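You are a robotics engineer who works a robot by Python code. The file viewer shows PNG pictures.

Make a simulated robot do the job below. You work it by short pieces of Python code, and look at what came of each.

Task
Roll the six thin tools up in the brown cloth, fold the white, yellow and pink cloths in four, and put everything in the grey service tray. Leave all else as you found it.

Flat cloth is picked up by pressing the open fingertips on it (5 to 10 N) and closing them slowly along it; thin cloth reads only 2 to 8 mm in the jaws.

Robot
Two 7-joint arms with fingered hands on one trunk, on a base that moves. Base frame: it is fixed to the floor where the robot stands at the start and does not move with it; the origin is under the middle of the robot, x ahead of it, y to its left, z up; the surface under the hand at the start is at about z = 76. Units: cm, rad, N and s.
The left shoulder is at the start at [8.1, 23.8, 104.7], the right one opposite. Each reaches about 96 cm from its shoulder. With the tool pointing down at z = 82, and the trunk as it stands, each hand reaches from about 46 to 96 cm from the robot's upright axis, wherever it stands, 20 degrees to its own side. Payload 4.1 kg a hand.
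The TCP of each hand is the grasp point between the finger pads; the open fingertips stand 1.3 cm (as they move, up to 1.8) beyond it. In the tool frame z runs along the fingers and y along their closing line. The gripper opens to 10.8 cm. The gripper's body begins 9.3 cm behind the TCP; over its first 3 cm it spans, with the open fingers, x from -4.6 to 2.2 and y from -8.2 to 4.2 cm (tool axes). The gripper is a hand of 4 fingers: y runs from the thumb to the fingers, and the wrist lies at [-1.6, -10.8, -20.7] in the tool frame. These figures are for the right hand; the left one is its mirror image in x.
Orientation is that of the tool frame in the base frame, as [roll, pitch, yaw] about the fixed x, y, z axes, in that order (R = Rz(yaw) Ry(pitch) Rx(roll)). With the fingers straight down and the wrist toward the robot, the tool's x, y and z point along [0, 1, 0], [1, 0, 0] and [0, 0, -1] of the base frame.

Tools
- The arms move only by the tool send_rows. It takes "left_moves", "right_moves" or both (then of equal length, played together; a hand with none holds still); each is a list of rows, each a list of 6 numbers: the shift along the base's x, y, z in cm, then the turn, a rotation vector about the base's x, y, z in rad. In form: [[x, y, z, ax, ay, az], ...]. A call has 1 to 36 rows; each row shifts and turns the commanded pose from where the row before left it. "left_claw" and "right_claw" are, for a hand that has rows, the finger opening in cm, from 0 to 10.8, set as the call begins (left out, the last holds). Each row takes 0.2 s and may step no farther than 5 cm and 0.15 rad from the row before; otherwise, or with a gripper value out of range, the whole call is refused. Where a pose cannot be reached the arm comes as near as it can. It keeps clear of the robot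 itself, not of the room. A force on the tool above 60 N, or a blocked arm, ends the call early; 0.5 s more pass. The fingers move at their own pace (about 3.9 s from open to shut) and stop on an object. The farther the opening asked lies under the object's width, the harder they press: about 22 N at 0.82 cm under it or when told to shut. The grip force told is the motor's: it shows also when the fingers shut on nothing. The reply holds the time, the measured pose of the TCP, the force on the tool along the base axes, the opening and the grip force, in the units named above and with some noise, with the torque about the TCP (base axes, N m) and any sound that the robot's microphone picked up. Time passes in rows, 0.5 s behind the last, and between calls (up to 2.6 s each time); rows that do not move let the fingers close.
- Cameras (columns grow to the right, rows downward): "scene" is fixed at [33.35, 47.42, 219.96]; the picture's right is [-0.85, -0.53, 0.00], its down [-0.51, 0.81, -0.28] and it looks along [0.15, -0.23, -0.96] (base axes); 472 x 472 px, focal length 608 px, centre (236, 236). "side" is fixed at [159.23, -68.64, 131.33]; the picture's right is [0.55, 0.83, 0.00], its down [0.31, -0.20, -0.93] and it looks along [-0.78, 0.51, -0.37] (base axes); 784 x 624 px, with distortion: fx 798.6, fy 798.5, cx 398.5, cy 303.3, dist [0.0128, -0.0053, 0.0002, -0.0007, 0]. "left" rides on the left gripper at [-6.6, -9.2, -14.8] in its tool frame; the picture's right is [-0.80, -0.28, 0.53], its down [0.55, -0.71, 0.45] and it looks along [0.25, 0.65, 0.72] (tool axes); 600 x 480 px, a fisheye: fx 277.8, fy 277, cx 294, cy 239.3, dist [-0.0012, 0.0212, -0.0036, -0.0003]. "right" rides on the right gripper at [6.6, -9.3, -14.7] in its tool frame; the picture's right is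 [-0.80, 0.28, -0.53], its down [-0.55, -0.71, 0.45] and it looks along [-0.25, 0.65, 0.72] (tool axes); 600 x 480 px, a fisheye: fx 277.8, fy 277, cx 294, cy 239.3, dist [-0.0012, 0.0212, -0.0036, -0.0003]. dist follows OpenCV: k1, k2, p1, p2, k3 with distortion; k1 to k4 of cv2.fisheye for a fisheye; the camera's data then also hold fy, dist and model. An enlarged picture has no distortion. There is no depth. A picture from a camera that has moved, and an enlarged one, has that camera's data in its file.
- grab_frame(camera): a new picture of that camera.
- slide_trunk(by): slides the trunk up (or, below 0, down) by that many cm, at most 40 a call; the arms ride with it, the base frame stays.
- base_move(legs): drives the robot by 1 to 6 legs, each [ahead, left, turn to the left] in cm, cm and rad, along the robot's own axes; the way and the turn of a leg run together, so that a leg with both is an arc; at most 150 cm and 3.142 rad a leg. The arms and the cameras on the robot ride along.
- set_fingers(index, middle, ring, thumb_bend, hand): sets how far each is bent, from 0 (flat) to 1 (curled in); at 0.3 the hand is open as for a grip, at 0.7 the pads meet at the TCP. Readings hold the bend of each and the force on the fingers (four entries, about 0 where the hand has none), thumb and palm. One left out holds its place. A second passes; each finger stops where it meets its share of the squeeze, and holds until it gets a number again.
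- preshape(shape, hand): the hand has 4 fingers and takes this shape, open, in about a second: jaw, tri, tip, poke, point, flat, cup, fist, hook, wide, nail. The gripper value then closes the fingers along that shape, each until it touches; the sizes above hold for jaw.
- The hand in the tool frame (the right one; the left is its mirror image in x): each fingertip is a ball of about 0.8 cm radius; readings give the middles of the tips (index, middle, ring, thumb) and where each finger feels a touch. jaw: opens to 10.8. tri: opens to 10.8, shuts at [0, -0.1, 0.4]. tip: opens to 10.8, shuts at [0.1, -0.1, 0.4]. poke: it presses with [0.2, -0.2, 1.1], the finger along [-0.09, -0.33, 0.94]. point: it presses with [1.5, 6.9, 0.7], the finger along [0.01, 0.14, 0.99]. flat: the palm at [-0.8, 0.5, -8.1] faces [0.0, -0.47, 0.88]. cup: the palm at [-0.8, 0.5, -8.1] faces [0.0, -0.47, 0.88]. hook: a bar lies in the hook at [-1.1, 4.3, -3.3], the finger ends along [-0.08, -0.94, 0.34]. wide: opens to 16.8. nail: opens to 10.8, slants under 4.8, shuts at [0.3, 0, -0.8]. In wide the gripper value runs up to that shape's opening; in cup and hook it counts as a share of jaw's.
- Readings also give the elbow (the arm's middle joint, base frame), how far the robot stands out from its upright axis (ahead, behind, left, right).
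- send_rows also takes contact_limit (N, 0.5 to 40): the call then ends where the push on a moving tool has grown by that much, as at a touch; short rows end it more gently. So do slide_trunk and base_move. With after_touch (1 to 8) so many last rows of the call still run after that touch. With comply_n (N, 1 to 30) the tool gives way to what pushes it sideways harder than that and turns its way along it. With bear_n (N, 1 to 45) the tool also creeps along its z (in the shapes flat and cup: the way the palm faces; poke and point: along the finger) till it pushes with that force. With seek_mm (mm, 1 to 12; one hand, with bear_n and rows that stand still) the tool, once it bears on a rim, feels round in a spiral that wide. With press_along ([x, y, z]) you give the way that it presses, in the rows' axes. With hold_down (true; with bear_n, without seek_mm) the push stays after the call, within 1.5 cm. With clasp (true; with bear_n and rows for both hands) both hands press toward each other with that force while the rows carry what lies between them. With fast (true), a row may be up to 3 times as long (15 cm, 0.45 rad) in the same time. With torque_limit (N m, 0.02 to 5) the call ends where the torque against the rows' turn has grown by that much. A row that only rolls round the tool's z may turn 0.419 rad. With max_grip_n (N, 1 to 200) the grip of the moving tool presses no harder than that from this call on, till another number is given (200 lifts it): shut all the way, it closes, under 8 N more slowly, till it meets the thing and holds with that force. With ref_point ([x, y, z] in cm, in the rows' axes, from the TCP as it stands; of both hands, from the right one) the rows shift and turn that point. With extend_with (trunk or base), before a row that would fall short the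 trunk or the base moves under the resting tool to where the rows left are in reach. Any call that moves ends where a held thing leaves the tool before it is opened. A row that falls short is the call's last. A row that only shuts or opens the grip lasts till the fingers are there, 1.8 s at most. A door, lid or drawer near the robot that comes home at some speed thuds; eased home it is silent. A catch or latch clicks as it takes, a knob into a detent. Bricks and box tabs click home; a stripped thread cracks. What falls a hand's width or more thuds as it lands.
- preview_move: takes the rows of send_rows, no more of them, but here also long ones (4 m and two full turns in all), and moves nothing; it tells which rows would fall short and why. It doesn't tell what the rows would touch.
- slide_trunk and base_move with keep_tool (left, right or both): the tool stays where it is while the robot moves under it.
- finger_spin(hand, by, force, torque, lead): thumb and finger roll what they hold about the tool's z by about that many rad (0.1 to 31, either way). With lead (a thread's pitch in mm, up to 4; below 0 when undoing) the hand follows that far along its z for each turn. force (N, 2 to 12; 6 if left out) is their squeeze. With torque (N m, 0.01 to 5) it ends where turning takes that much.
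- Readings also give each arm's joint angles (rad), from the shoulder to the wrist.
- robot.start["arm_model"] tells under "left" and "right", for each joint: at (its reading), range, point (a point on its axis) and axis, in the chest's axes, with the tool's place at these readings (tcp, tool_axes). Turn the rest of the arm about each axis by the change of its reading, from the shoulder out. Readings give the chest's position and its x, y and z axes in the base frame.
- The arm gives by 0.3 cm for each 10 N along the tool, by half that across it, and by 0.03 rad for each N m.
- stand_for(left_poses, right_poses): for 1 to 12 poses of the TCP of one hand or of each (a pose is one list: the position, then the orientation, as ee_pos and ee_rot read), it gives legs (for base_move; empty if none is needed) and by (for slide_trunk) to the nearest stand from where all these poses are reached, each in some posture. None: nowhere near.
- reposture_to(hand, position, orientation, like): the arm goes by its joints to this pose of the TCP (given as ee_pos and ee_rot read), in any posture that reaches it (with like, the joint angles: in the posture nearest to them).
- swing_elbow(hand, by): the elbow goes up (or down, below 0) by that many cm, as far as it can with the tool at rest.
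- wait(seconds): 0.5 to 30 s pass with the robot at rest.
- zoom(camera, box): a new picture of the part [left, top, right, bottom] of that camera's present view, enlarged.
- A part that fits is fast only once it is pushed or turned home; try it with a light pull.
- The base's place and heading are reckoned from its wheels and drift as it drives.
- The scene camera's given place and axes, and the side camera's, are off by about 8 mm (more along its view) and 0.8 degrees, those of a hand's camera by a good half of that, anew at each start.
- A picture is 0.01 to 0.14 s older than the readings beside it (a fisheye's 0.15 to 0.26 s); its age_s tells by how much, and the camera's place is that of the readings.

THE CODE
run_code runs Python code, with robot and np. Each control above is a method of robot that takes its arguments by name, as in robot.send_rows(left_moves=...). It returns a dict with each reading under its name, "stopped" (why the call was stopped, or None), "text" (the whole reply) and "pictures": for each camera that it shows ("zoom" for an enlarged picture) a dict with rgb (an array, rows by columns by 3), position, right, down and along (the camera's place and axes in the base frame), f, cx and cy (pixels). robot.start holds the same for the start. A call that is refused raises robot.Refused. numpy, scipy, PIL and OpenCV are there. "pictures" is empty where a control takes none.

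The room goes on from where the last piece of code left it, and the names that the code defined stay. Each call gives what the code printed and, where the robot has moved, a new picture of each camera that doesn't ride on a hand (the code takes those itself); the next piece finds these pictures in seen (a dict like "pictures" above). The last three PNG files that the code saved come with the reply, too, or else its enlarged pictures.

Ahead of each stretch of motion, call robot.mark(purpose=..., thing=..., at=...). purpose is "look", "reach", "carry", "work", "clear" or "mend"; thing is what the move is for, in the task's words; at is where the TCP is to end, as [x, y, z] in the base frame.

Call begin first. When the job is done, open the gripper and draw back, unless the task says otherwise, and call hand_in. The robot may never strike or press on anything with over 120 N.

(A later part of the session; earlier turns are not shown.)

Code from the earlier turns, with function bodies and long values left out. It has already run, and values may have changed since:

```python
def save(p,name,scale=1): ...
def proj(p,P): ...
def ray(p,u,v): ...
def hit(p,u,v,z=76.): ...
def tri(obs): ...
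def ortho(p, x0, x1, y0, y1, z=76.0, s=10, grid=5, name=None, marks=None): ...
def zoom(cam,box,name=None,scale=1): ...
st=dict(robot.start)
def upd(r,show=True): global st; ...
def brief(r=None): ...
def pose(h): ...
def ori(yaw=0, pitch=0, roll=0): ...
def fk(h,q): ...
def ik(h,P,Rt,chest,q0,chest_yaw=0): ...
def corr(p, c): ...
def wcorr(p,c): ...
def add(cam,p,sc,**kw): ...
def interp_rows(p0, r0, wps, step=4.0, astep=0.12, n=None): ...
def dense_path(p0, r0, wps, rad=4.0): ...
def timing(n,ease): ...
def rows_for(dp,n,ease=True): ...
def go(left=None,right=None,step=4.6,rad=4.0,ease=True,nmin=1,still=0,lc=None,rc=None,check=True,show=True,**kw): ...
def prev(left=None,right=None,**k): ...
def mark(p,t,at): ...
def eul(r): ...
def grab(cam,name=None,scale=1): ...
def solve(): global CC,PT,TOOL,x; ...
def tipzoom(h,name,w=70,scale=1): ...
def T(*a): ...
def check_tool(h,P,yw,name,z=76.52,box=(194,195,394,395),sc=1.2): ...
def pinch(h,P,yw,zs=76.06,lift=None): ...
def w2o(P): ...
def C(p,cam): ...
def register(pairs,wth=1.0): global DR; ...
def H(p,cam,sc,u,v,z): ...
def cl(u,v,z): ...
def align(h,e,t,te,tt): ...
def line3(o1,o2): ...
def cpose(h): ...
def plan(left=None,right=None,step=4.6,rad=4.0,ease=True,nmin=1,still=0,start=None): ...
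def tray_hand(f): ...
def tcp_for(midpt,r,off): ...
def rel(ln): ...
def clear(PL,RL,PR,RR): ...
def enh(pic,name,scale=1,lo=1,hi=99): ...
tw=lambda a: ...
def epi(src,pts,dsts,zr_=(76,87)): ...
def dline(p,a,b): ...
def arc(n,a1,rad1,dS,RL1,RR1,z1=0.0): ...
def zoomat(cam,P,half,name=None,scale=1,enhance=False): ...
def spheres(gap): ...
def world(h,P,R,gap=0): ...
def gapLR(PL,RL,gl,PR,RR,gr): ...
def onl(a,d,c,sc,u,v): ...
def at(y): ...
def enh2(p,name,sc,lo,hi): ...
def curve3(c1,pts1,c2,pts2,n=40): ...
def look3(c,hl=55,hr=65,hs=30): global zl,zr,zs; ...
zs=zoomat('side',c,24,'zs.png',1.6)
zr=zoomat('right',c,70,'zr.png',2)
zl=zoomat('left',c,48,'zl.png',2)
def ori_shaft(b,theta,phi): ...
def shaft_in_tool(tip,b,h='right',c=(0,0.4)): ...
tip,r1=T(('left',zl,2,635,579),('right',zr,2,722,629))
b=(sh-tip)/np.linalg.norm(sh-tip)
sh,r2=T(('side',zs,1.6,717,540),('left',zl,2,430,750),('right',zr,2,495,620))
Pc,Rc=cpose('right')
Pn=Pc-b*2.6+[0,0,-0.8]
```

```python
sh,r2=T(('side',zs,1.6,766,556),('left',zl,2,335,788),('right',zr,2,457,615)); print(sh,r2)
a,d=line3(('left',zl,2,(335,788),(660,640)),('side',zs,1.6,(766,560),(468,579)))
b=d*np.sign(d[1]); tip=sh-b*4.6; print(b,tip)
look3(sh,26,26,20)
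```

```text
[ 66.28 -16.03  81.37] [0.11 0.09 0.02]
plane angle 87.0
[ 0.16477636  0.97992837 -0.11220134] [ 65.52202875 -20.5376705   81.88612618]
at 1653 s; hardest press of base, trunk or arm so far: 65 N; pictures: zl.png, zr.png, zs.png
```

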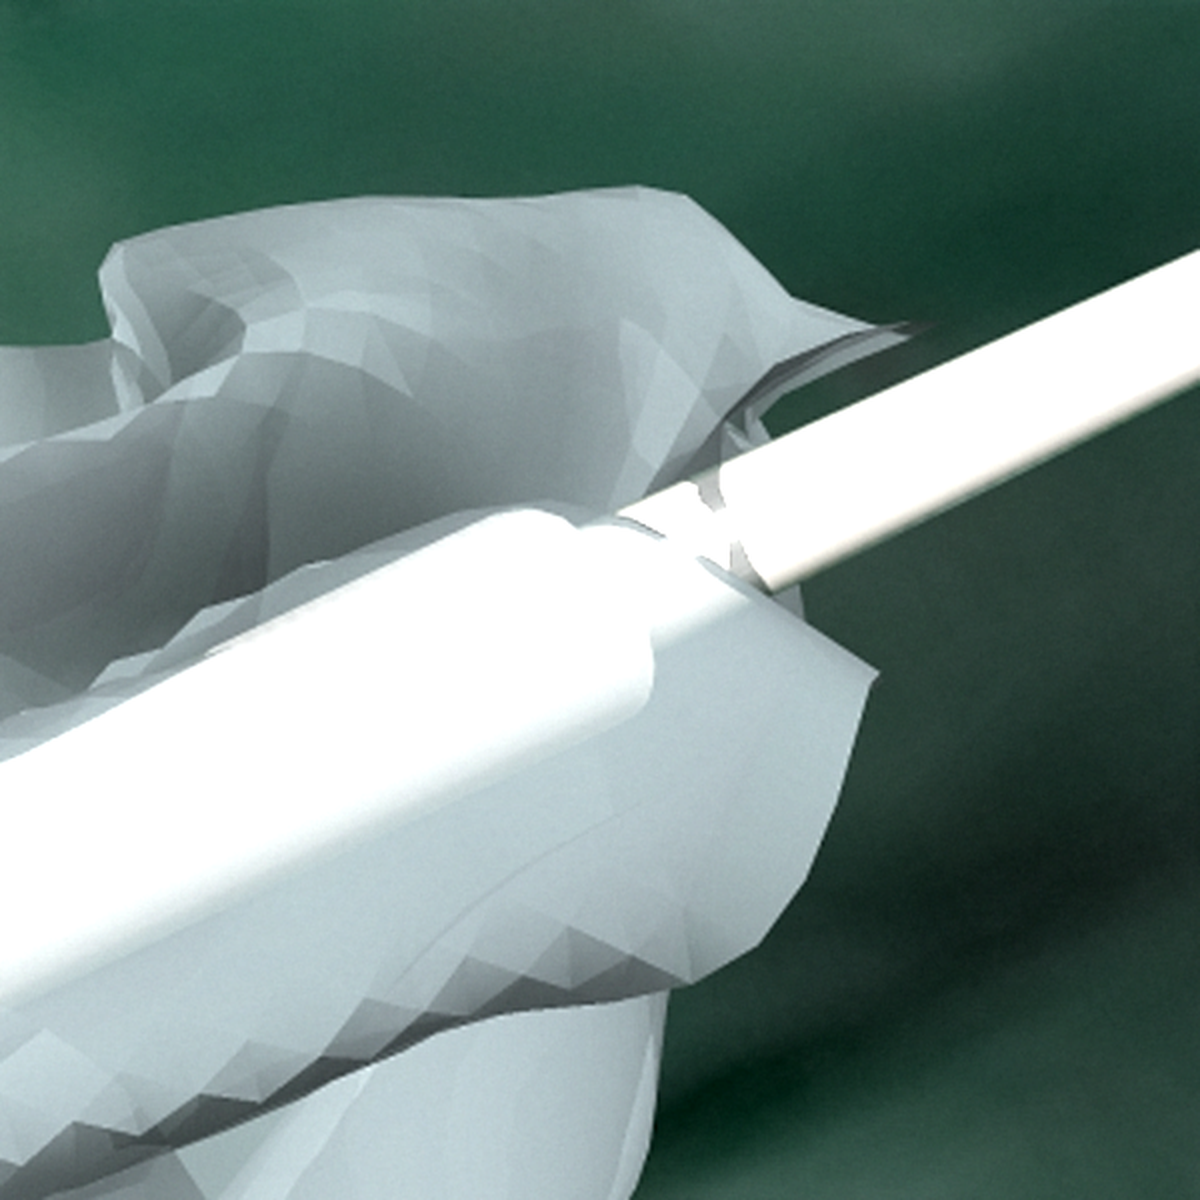

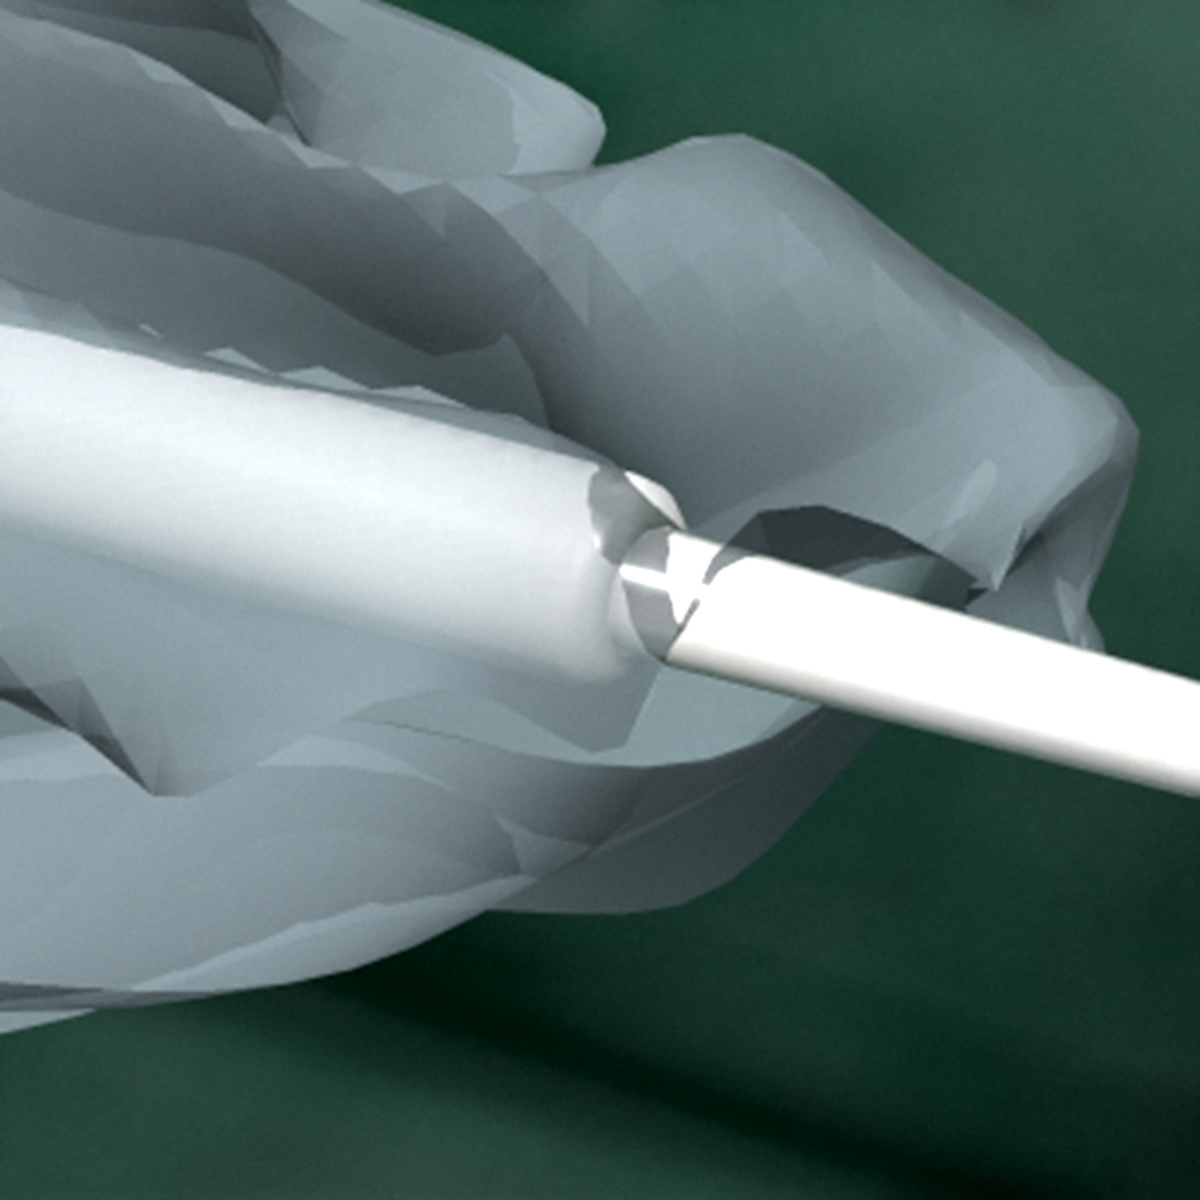

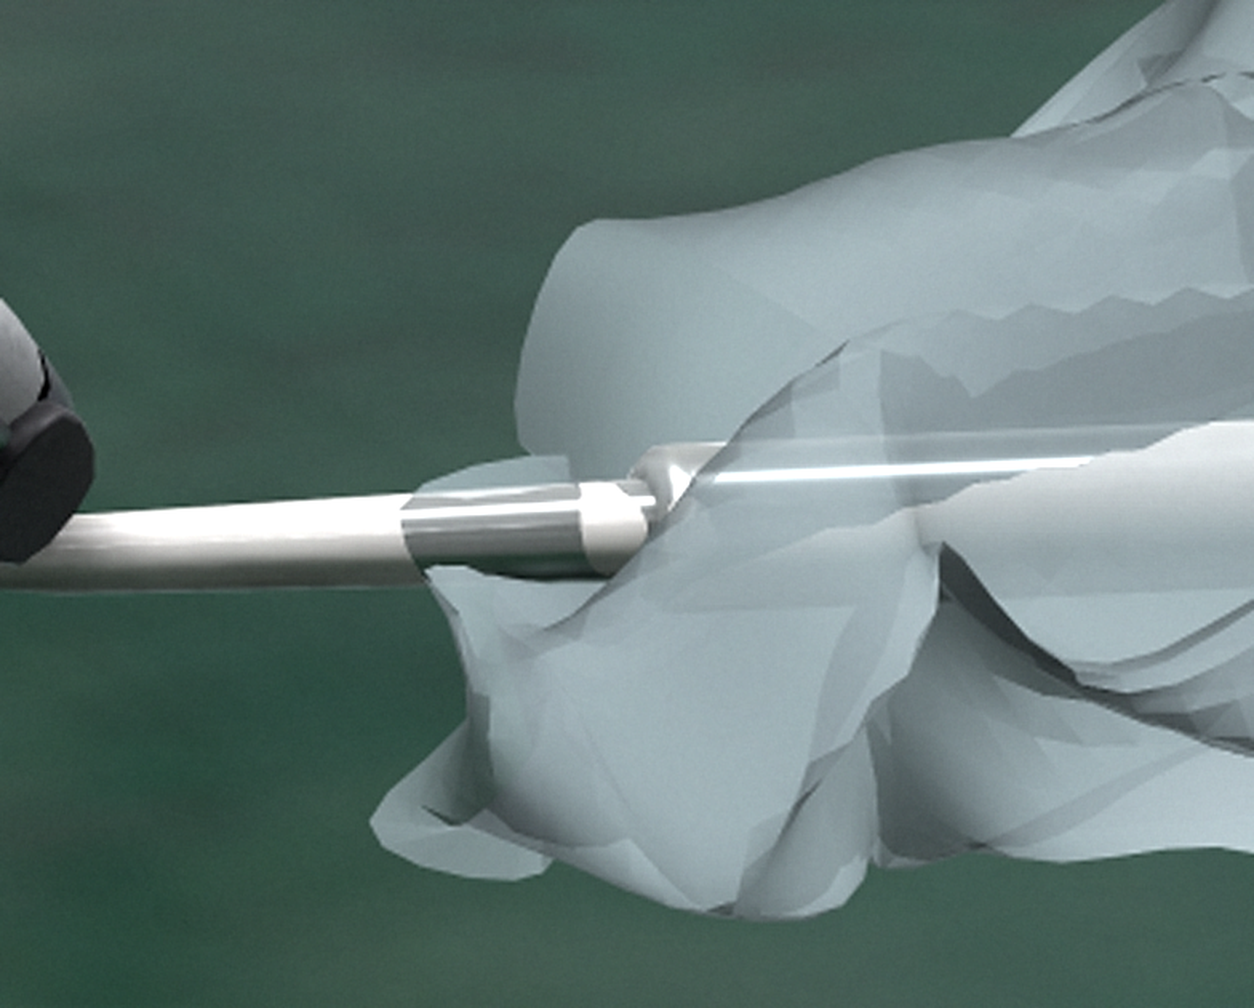

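```python
a,d=line3(('left',zl,2,(640,583),(1190,320)),('side',zs,1.6,(600,530),(100,553)))
b=d*np.sign(d[1])
sh=np.array(onl(a,d,C(zl,'left'),2,615,590)).reshape(-1)[:3]; print(sh,b)
e=np.cross(b,[0,0,1.]); e/=np.linalg.norm(e); u=np.cross(e,b)
def loc(P): 
    P=np.atleast_2d(P)-sh
    return np.c_[P@b,P@e,P@u].round(2)
out=curve3(('left',zl,2),[(910,328),(840,338),(780,365),(745,398),(720,430),(720,480),(728,530),(765,590),(820,632),(878,673),(840,790),(808,875),(760,945),(695,983)],('right',zr,2),[(995,588),(920,540),(870,518),(820,508),(760,513),(725,545),(700,600),(665,655),(630,735),(600,750),(520,722),(440,690),(380,705),(290,745),(200,793),(155,793)],30)
print(loc(out))
for P in out: print((np.array(proj(C(zs,'side'),P))*1.6).round(0))
```

```text
plane angle 87.0
[ 66.31827756 -16.21984415  81.27566328] [ 0.15525565  0.9786584  -0.13462325]
(910, 328) [ 66.36 -17.63  81.95] [0. 0.] [969. 571.]
(840, 338) [ 66.45 -17.34  82.02] [0. 0.] [910. 535.]
(780, 365) [ 66.64 -17.29  81.69] [0. 0.] [920. 540.]
(745, 398) [ 66.84 -17.42  81.17] [0. 0.] [969. 571.]
(720, 430) [ 66.37 -16.64  82.03] [0. 0.] [753. 520.]
(720, 480) [ 66.22 -16.53  81.92] [0. 0.] [721. 554.]
(728, 530) [ 66.09 -16.47  81.78] [0. 0.] [702. 596.]
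(765, 590) [ 65.81 -16.4   81.72] [0. 0.] [667. 651.]
(820, 632) [ 65.53 -16.4   81.75] [0. 0.] [644. 702.]
(878, 673) [ 65.22 -16.35  81.85] [0. 0.] [606. 747.]
(840, 790) [ 64.61 -15.4   82.58] [0. 0.] [306. 738.]
(808, 875) [ 64.46 -15.12  82.44] [0. 0.] [234. 775.]
(760, 945) [ 64.36 -14.83  82.36] [0. 0.] [160. 793.]
(695, 983) [ 64.49 -14.7   82.06] [0.02 0.02] [163. 793.]
[[-1.46  0.26  0.48]
 [-1.18  0.31  0.59]
 [-1.05  0.49  0.28]
 [-1.08  0.7  -0.25]
 [-0.5   0.12  0.69]
 [-0.41 -0.05  0.6 ]
 [-0.35 -0.19  0.46]
 [-0.32 -0.47  0.41]
 [-0.36 -0.75  0.43]
 [-0.38 -1.06  0.53]
 [ 0.36 -1.82  1.37]
 [ 0.63 -2.01  1.26]
 [ 0.91 -2.15  1.22]
 [ 1.1  -2.04  0.94]]
[389. 482.]
[441. 465.]
[465. 527.]
[464. 627.]
[540. 432.]
[545. 435.]
[544. 447.]
[531. 436.]
[508. 414.]
[490. 378.]
[579. 192.]
[609. 195.]
[644. 190.]
[675. 239.]
at 1653 s; hardest press of base, trunk or arm so far: 65 N; pictures: none, as the robot has not moved
```

```python
tip=sh-b*4.45
Pc,Rc=cpose('right')
RN=ori_shaft(b,0,70)
Pp=tip+b*2.0-RN.apply([0.22,0,-0.42]); print(tip,Pp,gapLR(*cpose('left'),0,Pp,RN,1.6))
mark('reach','silver tool',Pp)
Pa=Pp-b*3.6+[0,0,1.8]
go(right=[(Pc-b*1.0+[0,0,0.6],Rc),(Pa,RN)],step=0.8,rad=0.1,show=False)
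upd(robot.preshape(shape='nail',hand='right'),False)
go(right=[(Pp-b*0.5+[0,0,2.2],RN)],rc=1.7,still=13,max_grip_n=20)
print(st['right_fingertips'])
look3(tip+b*2,55,55,40)
```

```text
[ 65.62738993 -20.57487403  81.87473673] [ 65.91819515 -18.74177502  81.14834517] (4.3, 15, 15)
t=1660.0 stopped=None
 L p=[67.94, -6.42, 81.51] r=[-3.142, 0.353, 1.391] F=[0.3, 0.8, -0.1] gap=0.0 g=21.3 elb=[39.0, 31.3, 94.0]
 R p=[65.81, -19.22, 83.45] r=[3.142, -0.216, 1.409] F=[0.2, -1.8, -1.2] gap=1.65 g=0.1 elb=[36.9, -51.7, 111.9]
[[0.16, 1.76, -0.67], [-0.89, -0.39, -5.04], [-2.69, -0.88, -6.09], [0.05, -1.68, -0.85]]
at 1663 s; hardest press of base, trunk or arm so far: 65 N; pictures: scene, side, zl.png, zr.png, zs.png
```

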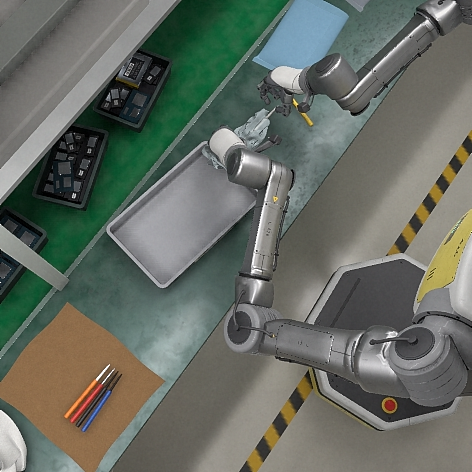

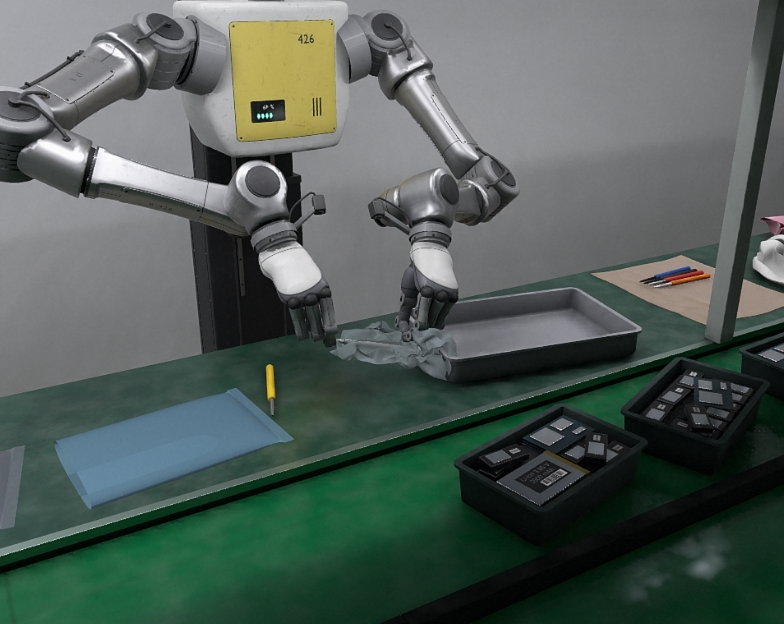

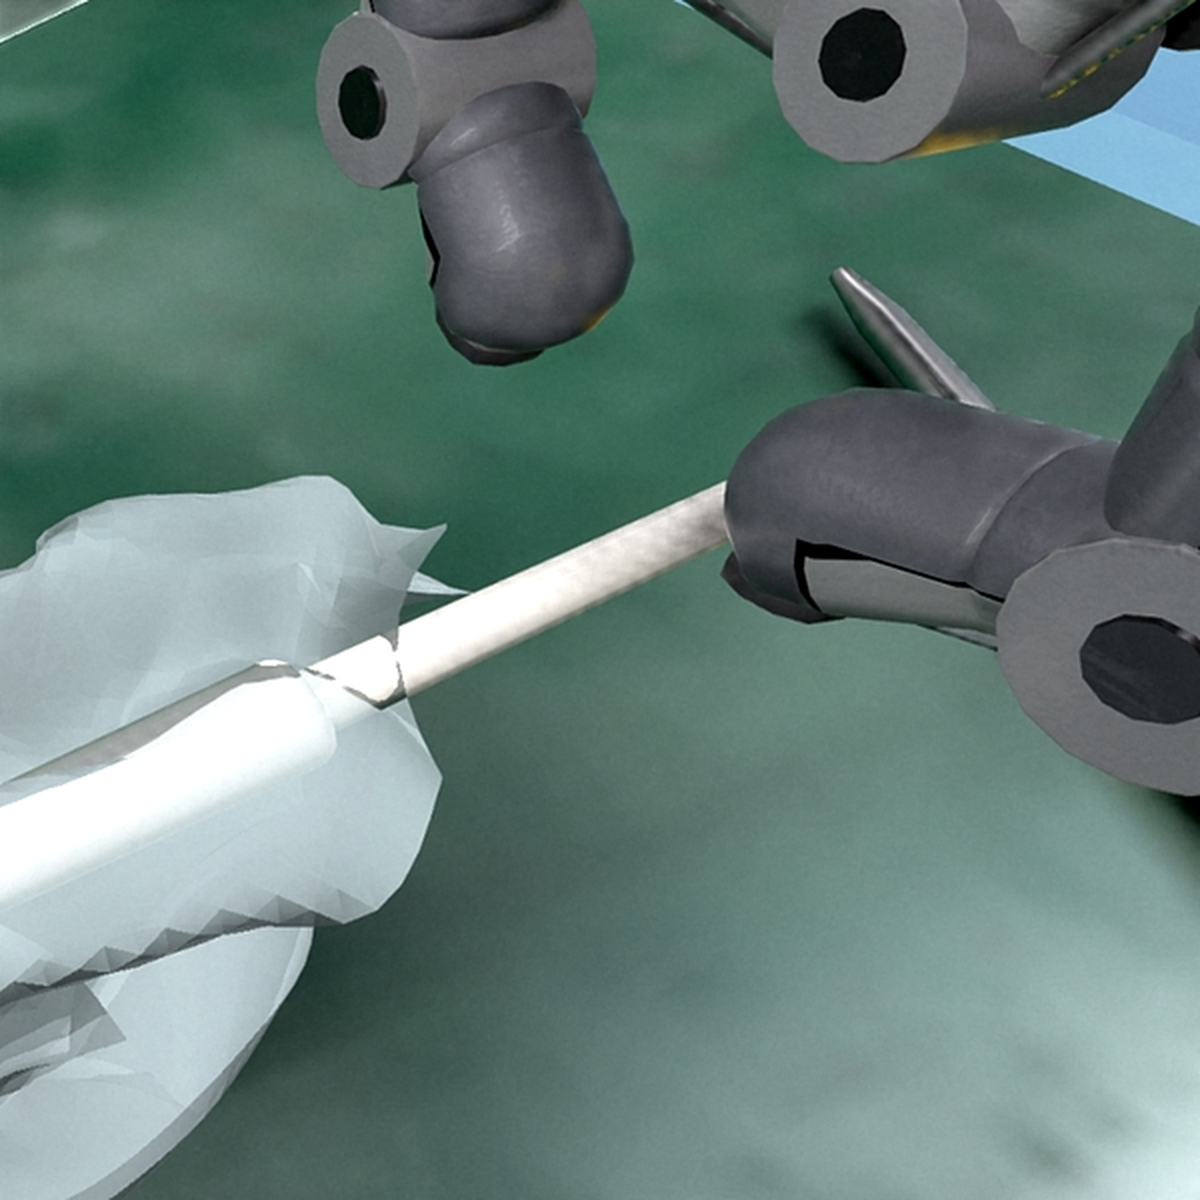

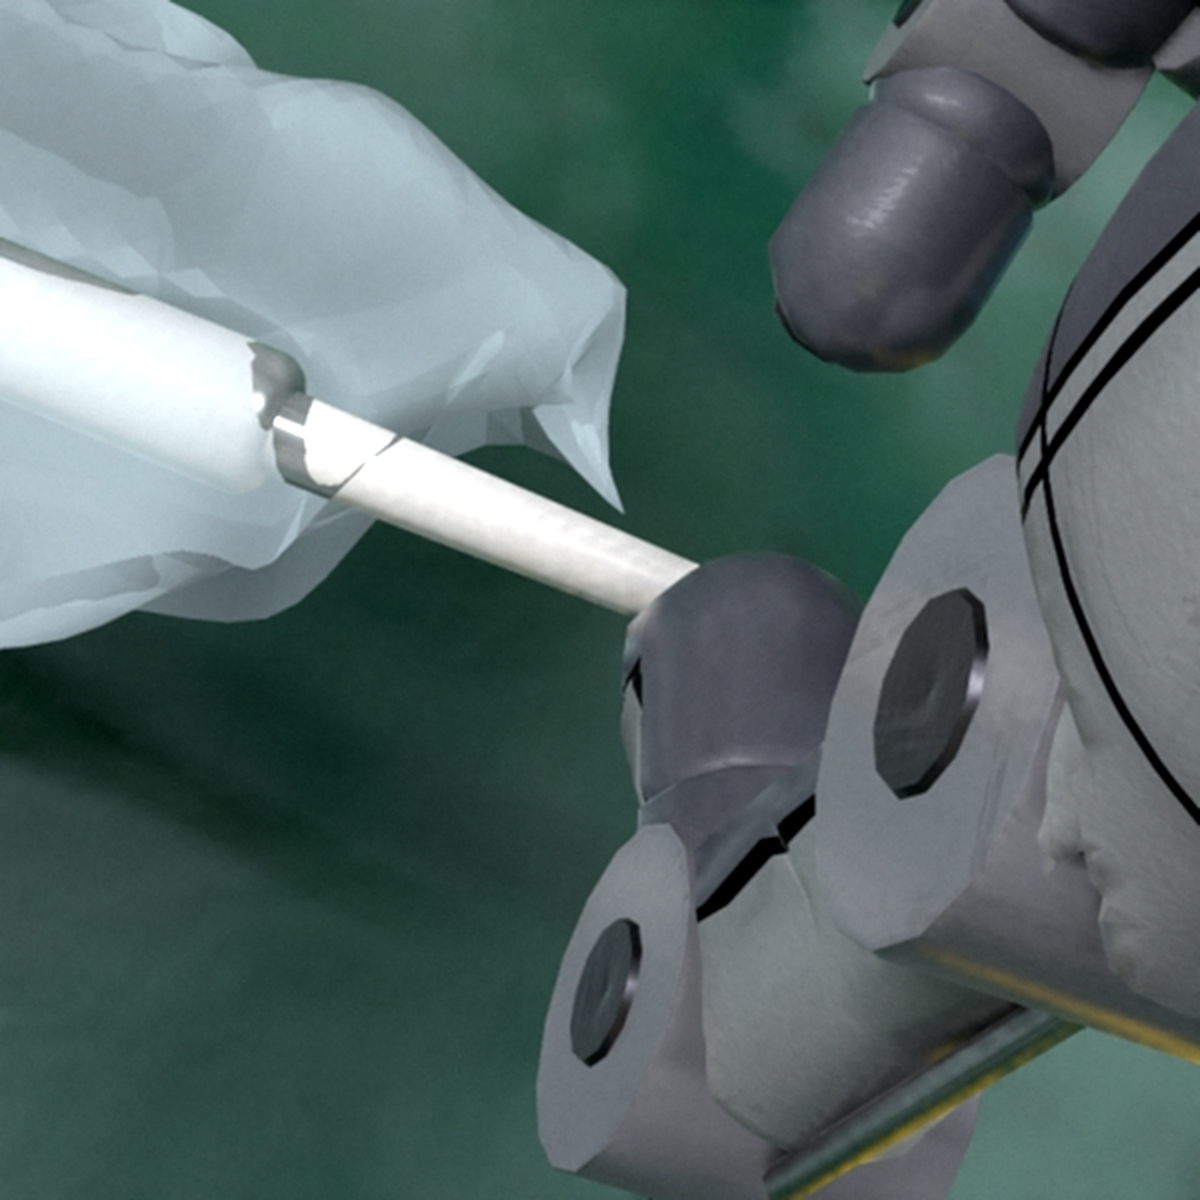

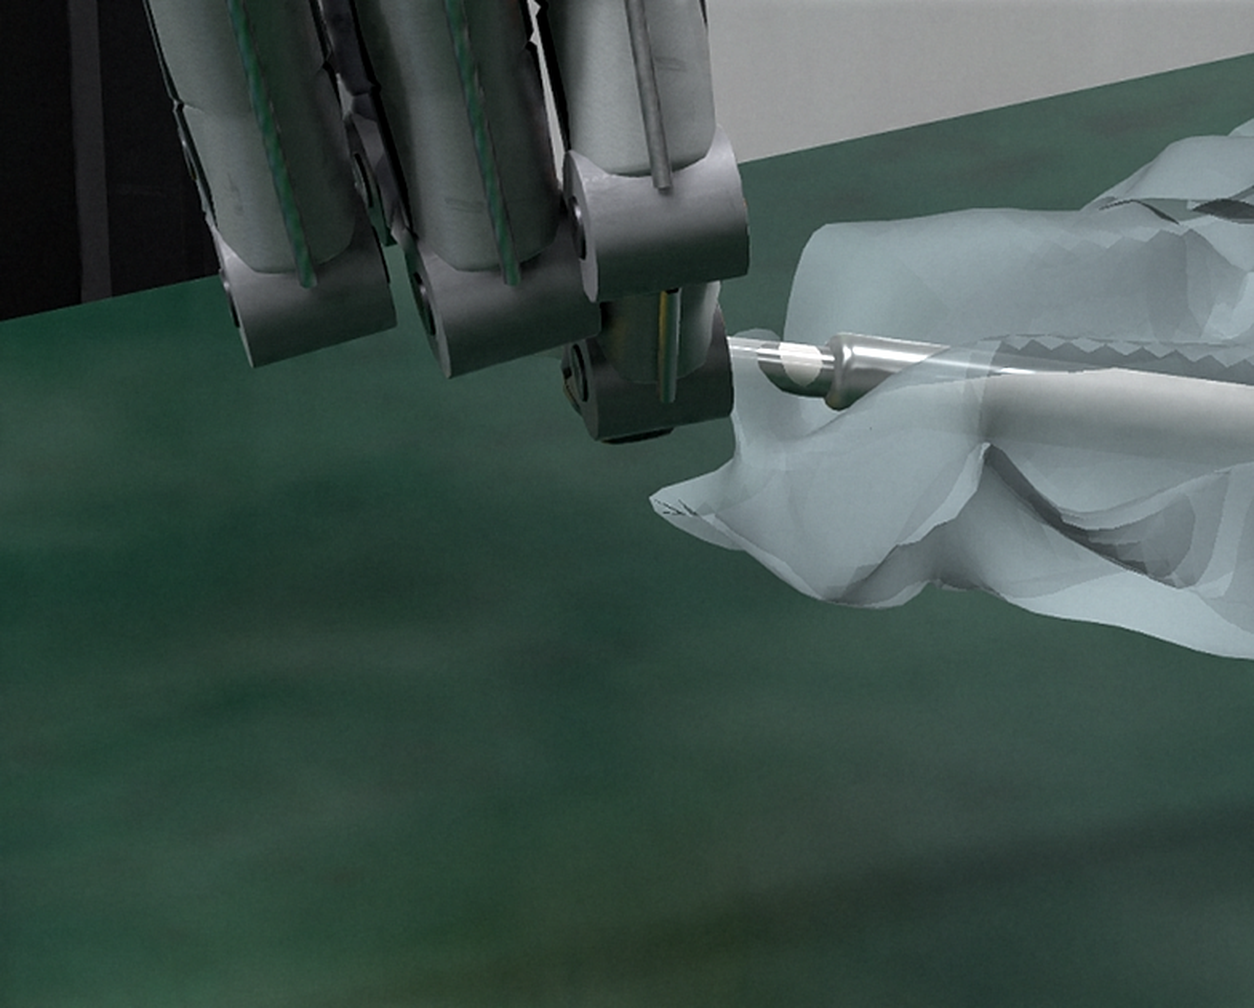

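```python
a,d=line3(('left',zl,2,(400,665),(725,513)),('right',zr,2,(305,442),(665,590)))
b=d*np.sign(d[1])
sh,r2=T(('side',zs,1.6,835,368),('left',zl,2,312,703),('right',zr,2,280,432)); print(sh,r2,b)
sh=a+b*np.dot(sh-a,b); tip=sh-b*4.5; print(sh,tip)
s,cen=shaft_in_tool(tip,b,c=(0.15,-0.42))
zs2=zoomat('side',sh,70,'zs2.png',1.6)
zc=zoomat('scene',sh,45,'zc.png',2)
```

```text
plane angle 0.0
[ 65.69 -15.87  82.67] [0.09 0.03 0.07] [-0.14326363  0.88460757  0.44378483]
[ 66.34460269 -15.17651374  81.49897656] [ 66.98928902 -19.15724782  79.50194483]
station 1.94 centre [1.19 0.6  3.42] perp -3.98 bt [ 0.93 -0.28 -0.25]
at 1666 s; hardest press of base, trunk or arm so far: 65 N; pictures: zs2.png, zc.png
```

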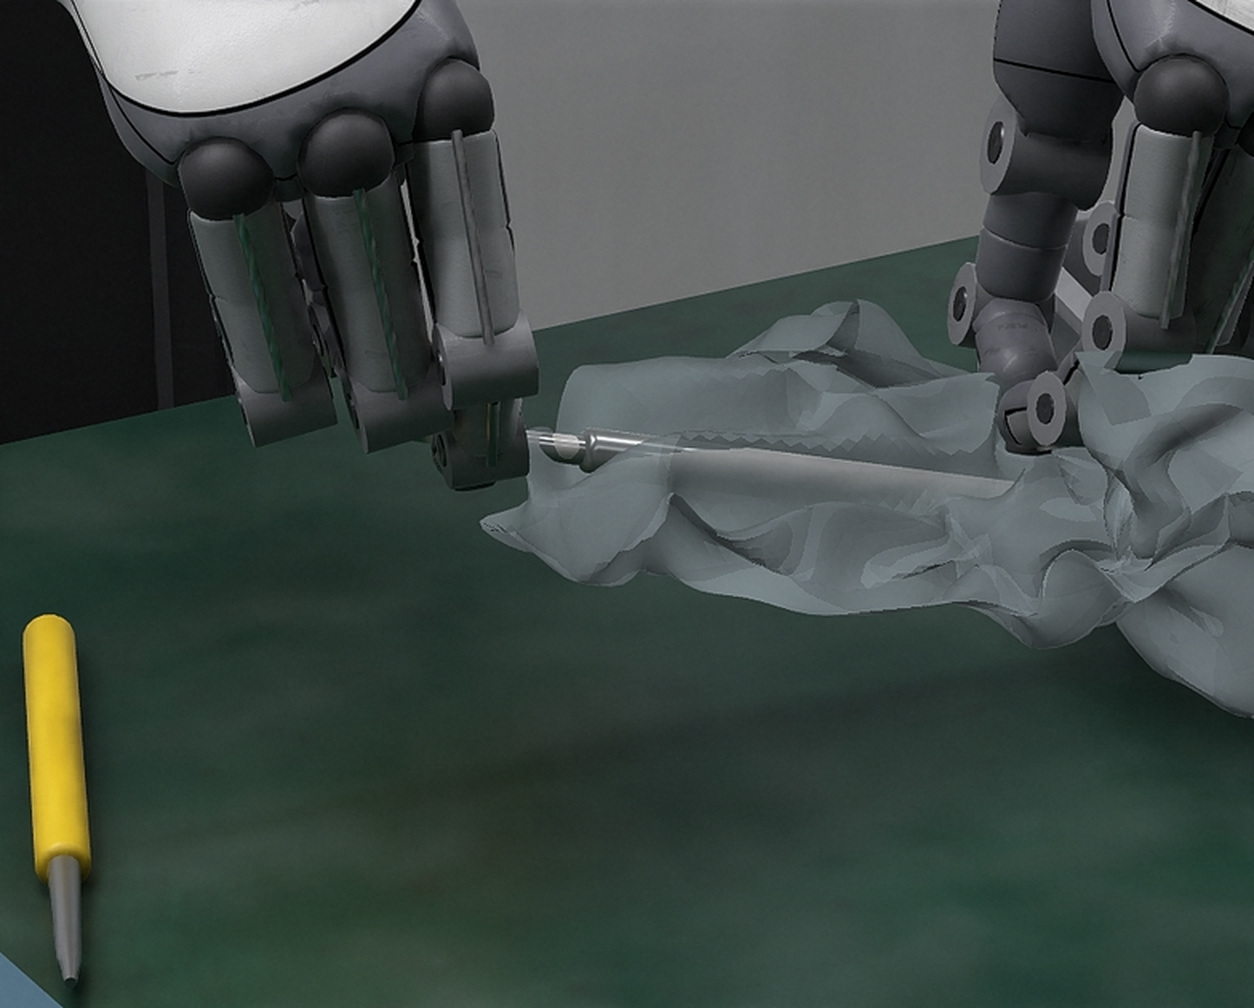

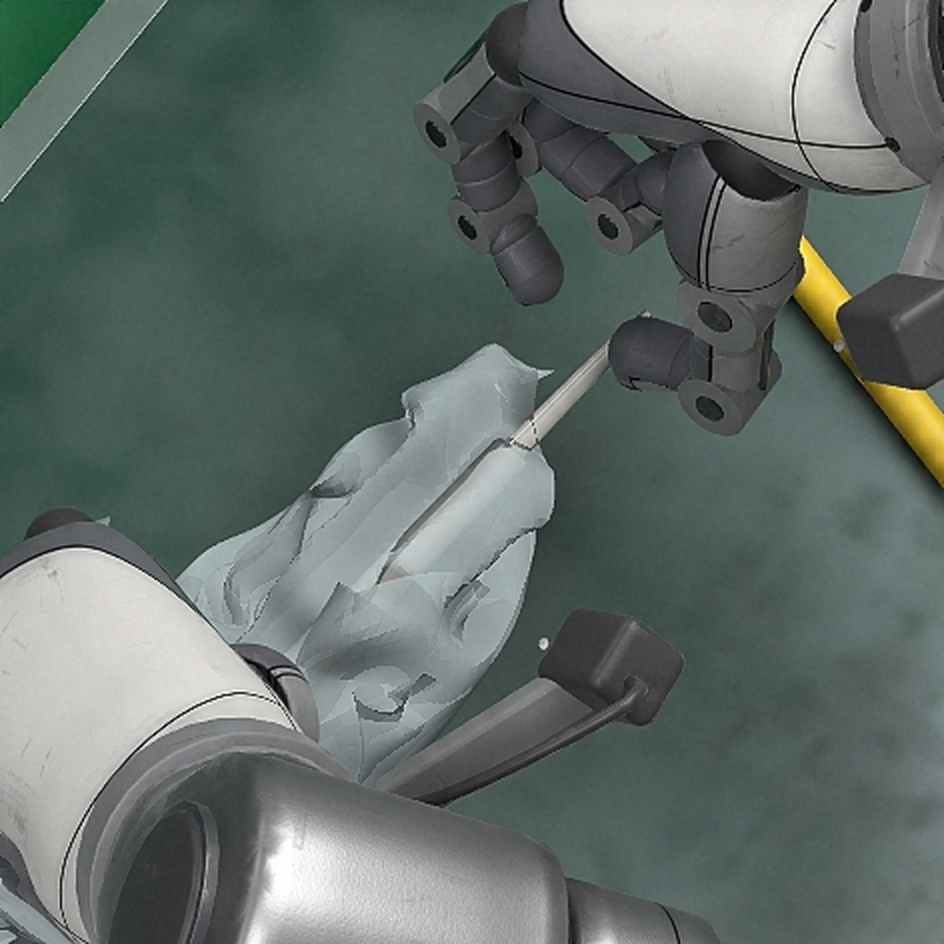

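```python
sh,r2=T(('side',zs,1.6,835,368),('left',zl,2,312,703),('right',zr,2,280,432),('scene',zc,2,515,446)); print(sh,r2)
a,d=line3(('left',zl,2,(400,665),(725,513)),('side',zs2,1.6,(590,449),(1000,500)))
b=d*np.sign(d[1]); print(b,np.degrees(np.arcsin(b[2])))
a2,d2=line3(('scene',zc,2,(515,446),(647,315)),('side',zs2,1.6,(590,449),(1000,500))); print(d2)
tip=sh-b*4.5; print(tip, np.array(proj(C(zc,'scene'),tip))*2)
s,cen=shaft_in_tool(tip,b,c=(0.15,-0.42))
```

```text
[ 65.7  -15.87  82.68] [0.1  0.02 0.07 0.03]
plane angle 83.0
[ 0.22883827  0.93667573 -0.26508795] -15.372178690698384
plane angle 87.0
[-0.23807109 -0.93534559  0.26163099]
[ 64.67022779 -20.08504079  83.87289576] [649.12667348 311.07156318]
station 1.05 centre [ 0.01 -0.91 -0.15] perp -0.31 bt [0.88 0.08 0.46]
at 1666 s; hardest press of base, trunk or arm so far: 65 N; pictures: none, as the robot has not moved
```

```python
RN=ori_shaft(b,0,66)
Pp=tip+b*1.75-RN.apply([0.15,0,-0.45]); print(Pp,gapLR(*cpose('left'),0,Pp,RN,1.6))
go(right=[(Pp,RN)],step=0.4,rad=0.05,still=2)
look3(tip+b*2,50,50,40)
zc=zoomat('scene',sh,40,None,2)
```

```text
[ 65.05151963 -18.52434548  82.94158189] (2.5, 15, 15)
t=1670.3 stopped=None
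 L p=[67.93, -6.43, 81.51] r=[3.14, 0.353, 1.39] F=[0.0, 0.4, -0.3] gap=0.0 g=22.3 elb=[39.0, 31.3, 94.0]
 R p=[65.07, -18.5, 82.97] r=[3.138, -0.15, 1.334] F=[1.8, -1.7, -0.1] gap=1.65 g=0.2 elb=[38.3, -50.2, 111.0]
at 1675 s; hardest press of base, trunk or arm so far: 65 N; pictures: scene, side, zl.png, zr.png, zs.png
```

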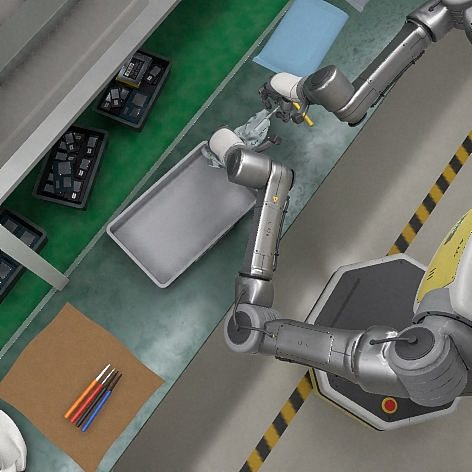

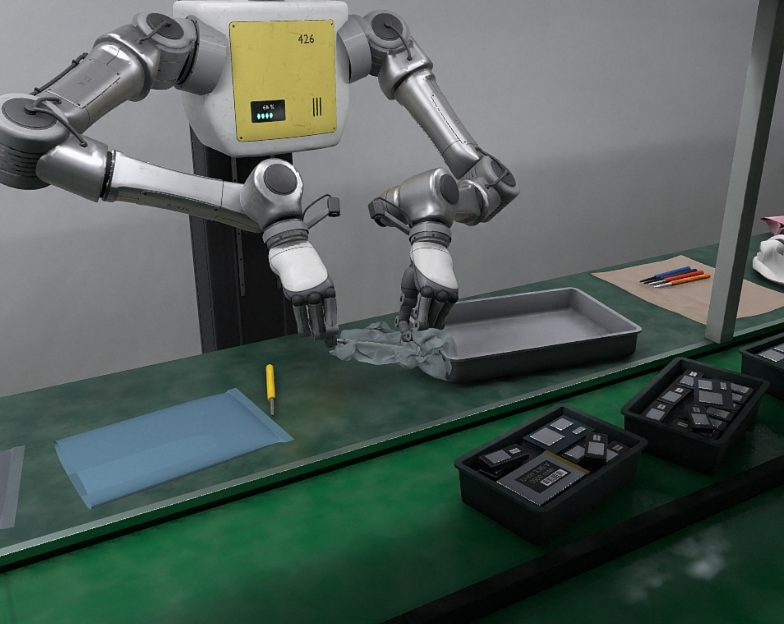

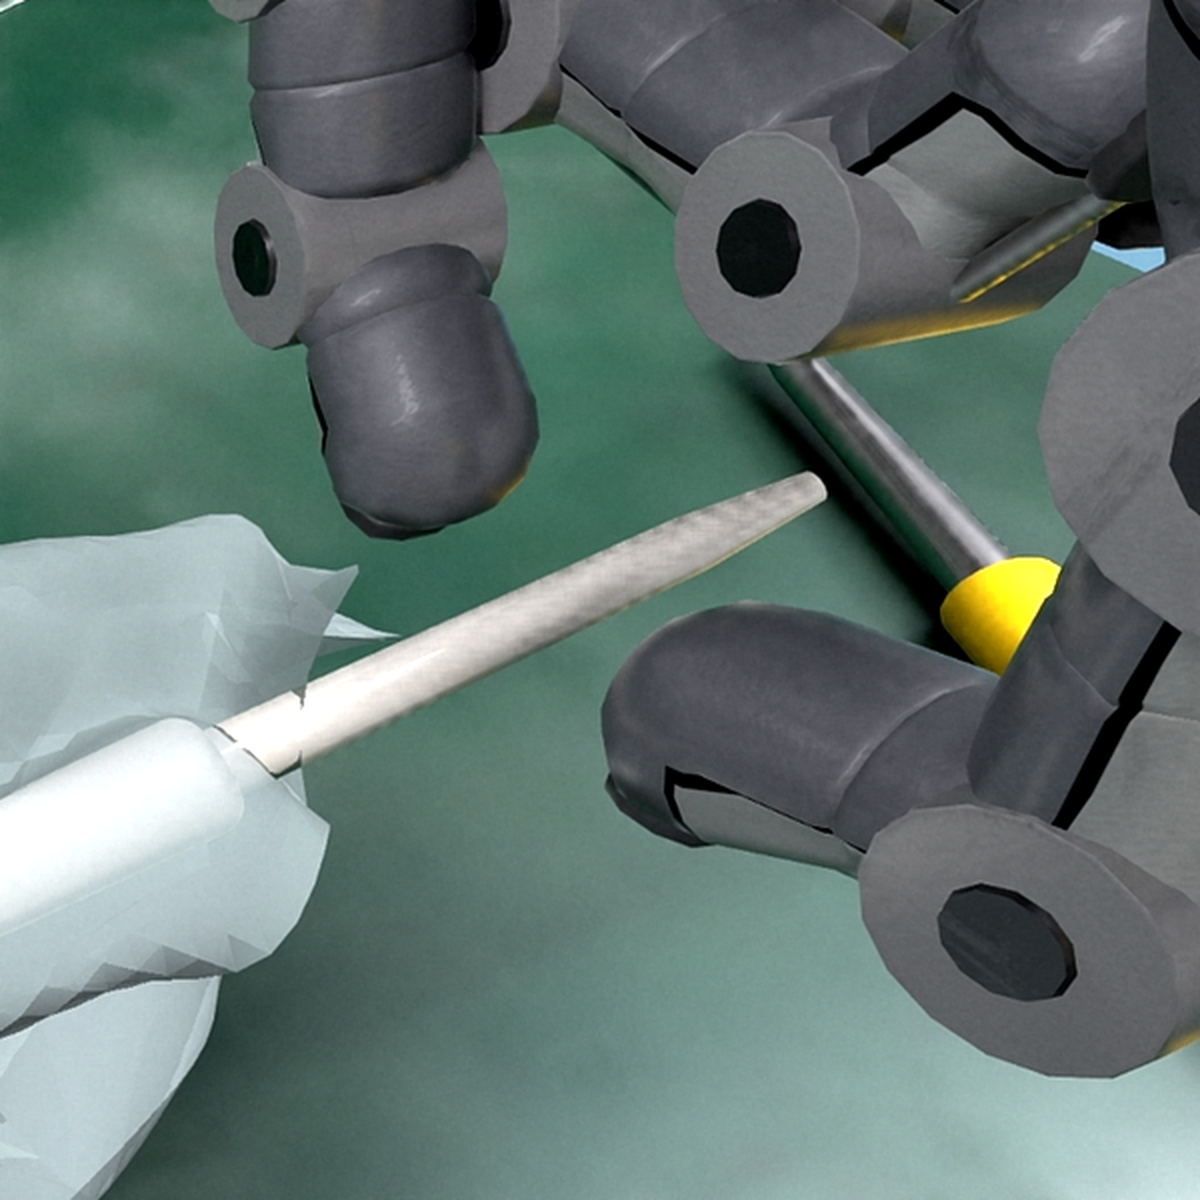

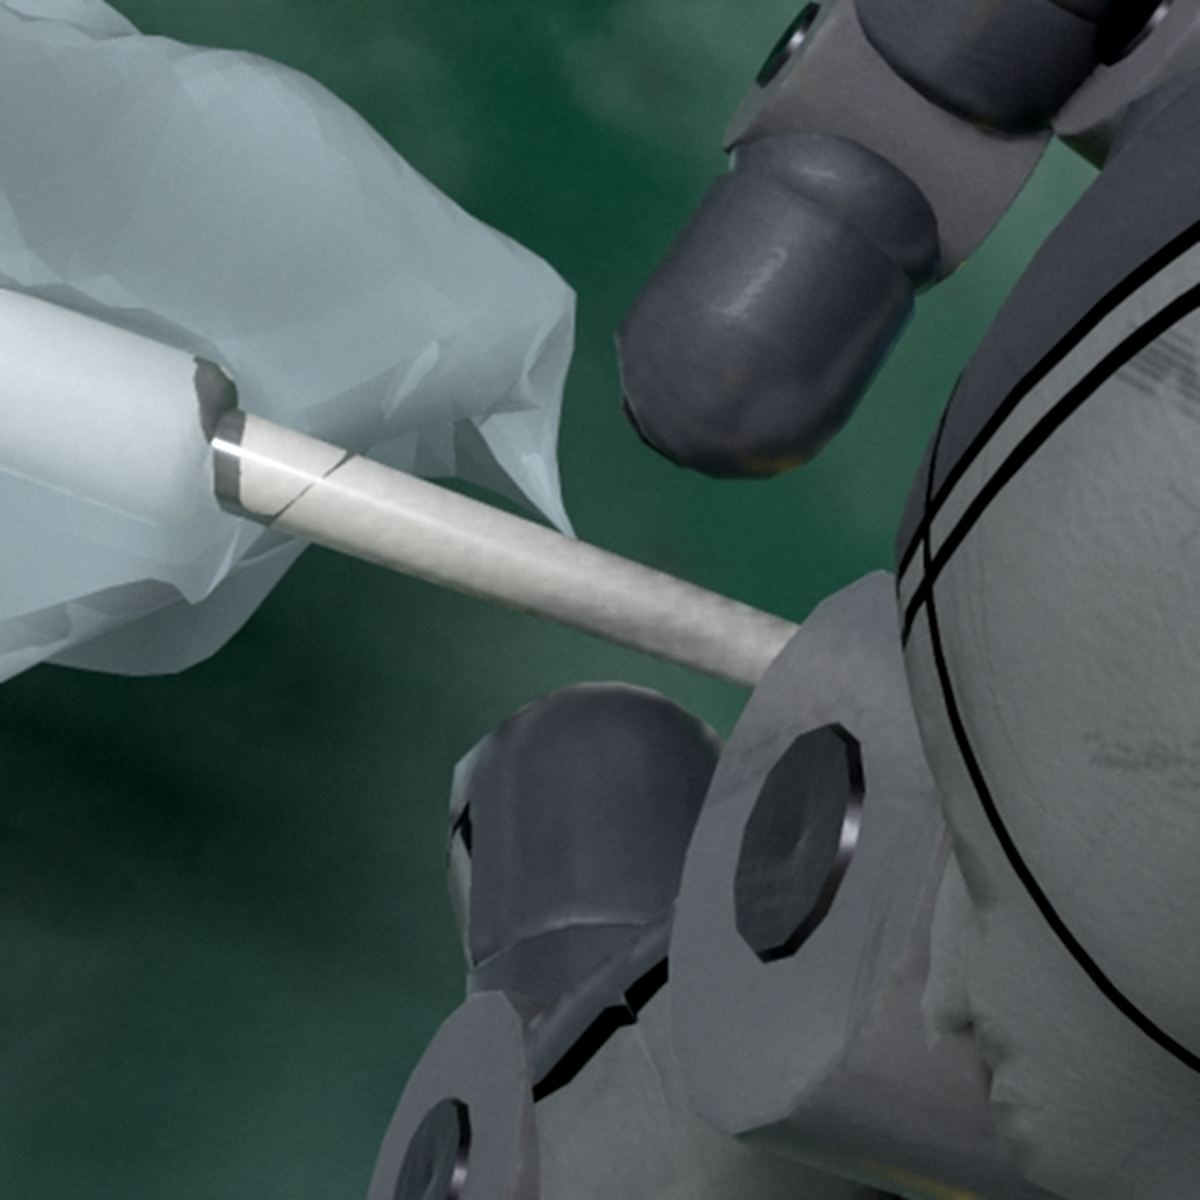

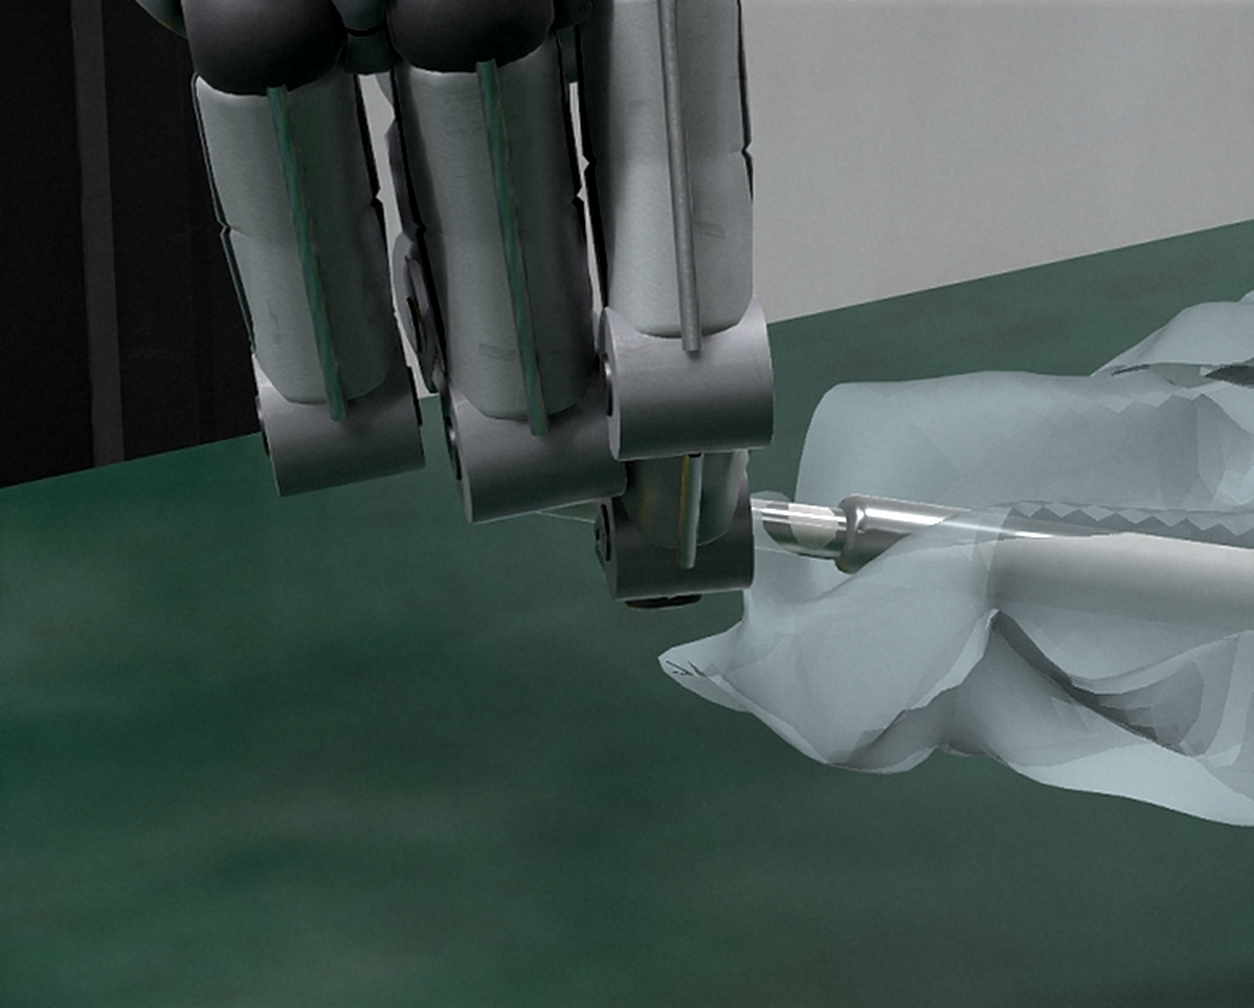

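```python
sh,r2=T(('side',zs,1.6,848,532),('left',zl,2,222,757),('right',zr,2,218,455)); print(sh,r2)
a,d=line3(('left',zl,2,(300,727),(817,486)),('side',zs,1.6,(850,533),(1000,549)))
b=d*np.sign(d[1]); print(b,np.degrees(np.arcsin(b[2])))
tip=np.array(onl(sh,b,C(zl,'left'),2,817,486)).reshape(-1)[:3]; print(tip,np.linalg.norm(sh-tip))
s,cen=shaft_in_tool(tip,b,c=(0.15,-0.42))
print(np.array(proj(C(zs,'side'),tip))*1.6)
```

```text
[ 65.67 -15.93  82.72] [0.16 0.14 0.07]
plane angle 83.0
[ 0.2231602   0.94204686 -0.250494  ] -14.506746201982365
[ 64.62561025 -20.33877929  83.8923119 ] 4.68
station 2.04 centre [ 0.14 -0.01 -0.4 ] perp -0.03 bt [ 0.92 -0.01  0.39]
[448.39323575 487.94031009]
at 1675 s; hardest press of base, trunk or arm so far: 65 N; pictures: none, as the robot has not moved
```

```python
mark('work','silver tool',cpose('right')[0])
go(right=[cpose('right')],rc=0,still=9,max_grip_n=12)
print(st['right_finger forces'],st['right_fingertips'],st['right_touch'])
look3(tip+b*2.5,50,50,40)
```

```text
t=1677.8 stopped=None
 L p=[67.94, -6.42, 81.5] r=[3.14, 0.353, 1.39] F=[0.3, 0.5, -0.1] gap=0.0 g=22.3 elb=[39.0, 31.3, 94.0]
 R p=[65.07, -18.5, 82.96] r=[3.14, -0.15, 1.334] F=[1.9, -1.7, 0.0] gap=0.0 g=5.6 elb=[38.3, -50.2, 111.0]
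[5.3, 0.1, 0.0, 0.0, 4.9, 0.1] [[0.27, 0.71, -0.67], [-0.94, -0.36, -6.17], [-2.78, -0.66, -6.98], [0.17, -0.57, -0.81]] [[0.25, 0.38, -0.18], None, None, [0.15, -0.06, -0.1]]
at 1681 s; hardest press of base, trunk or arm so far: 65 N; pictures: scene, side, zl.png, zr.png, zs.png
```

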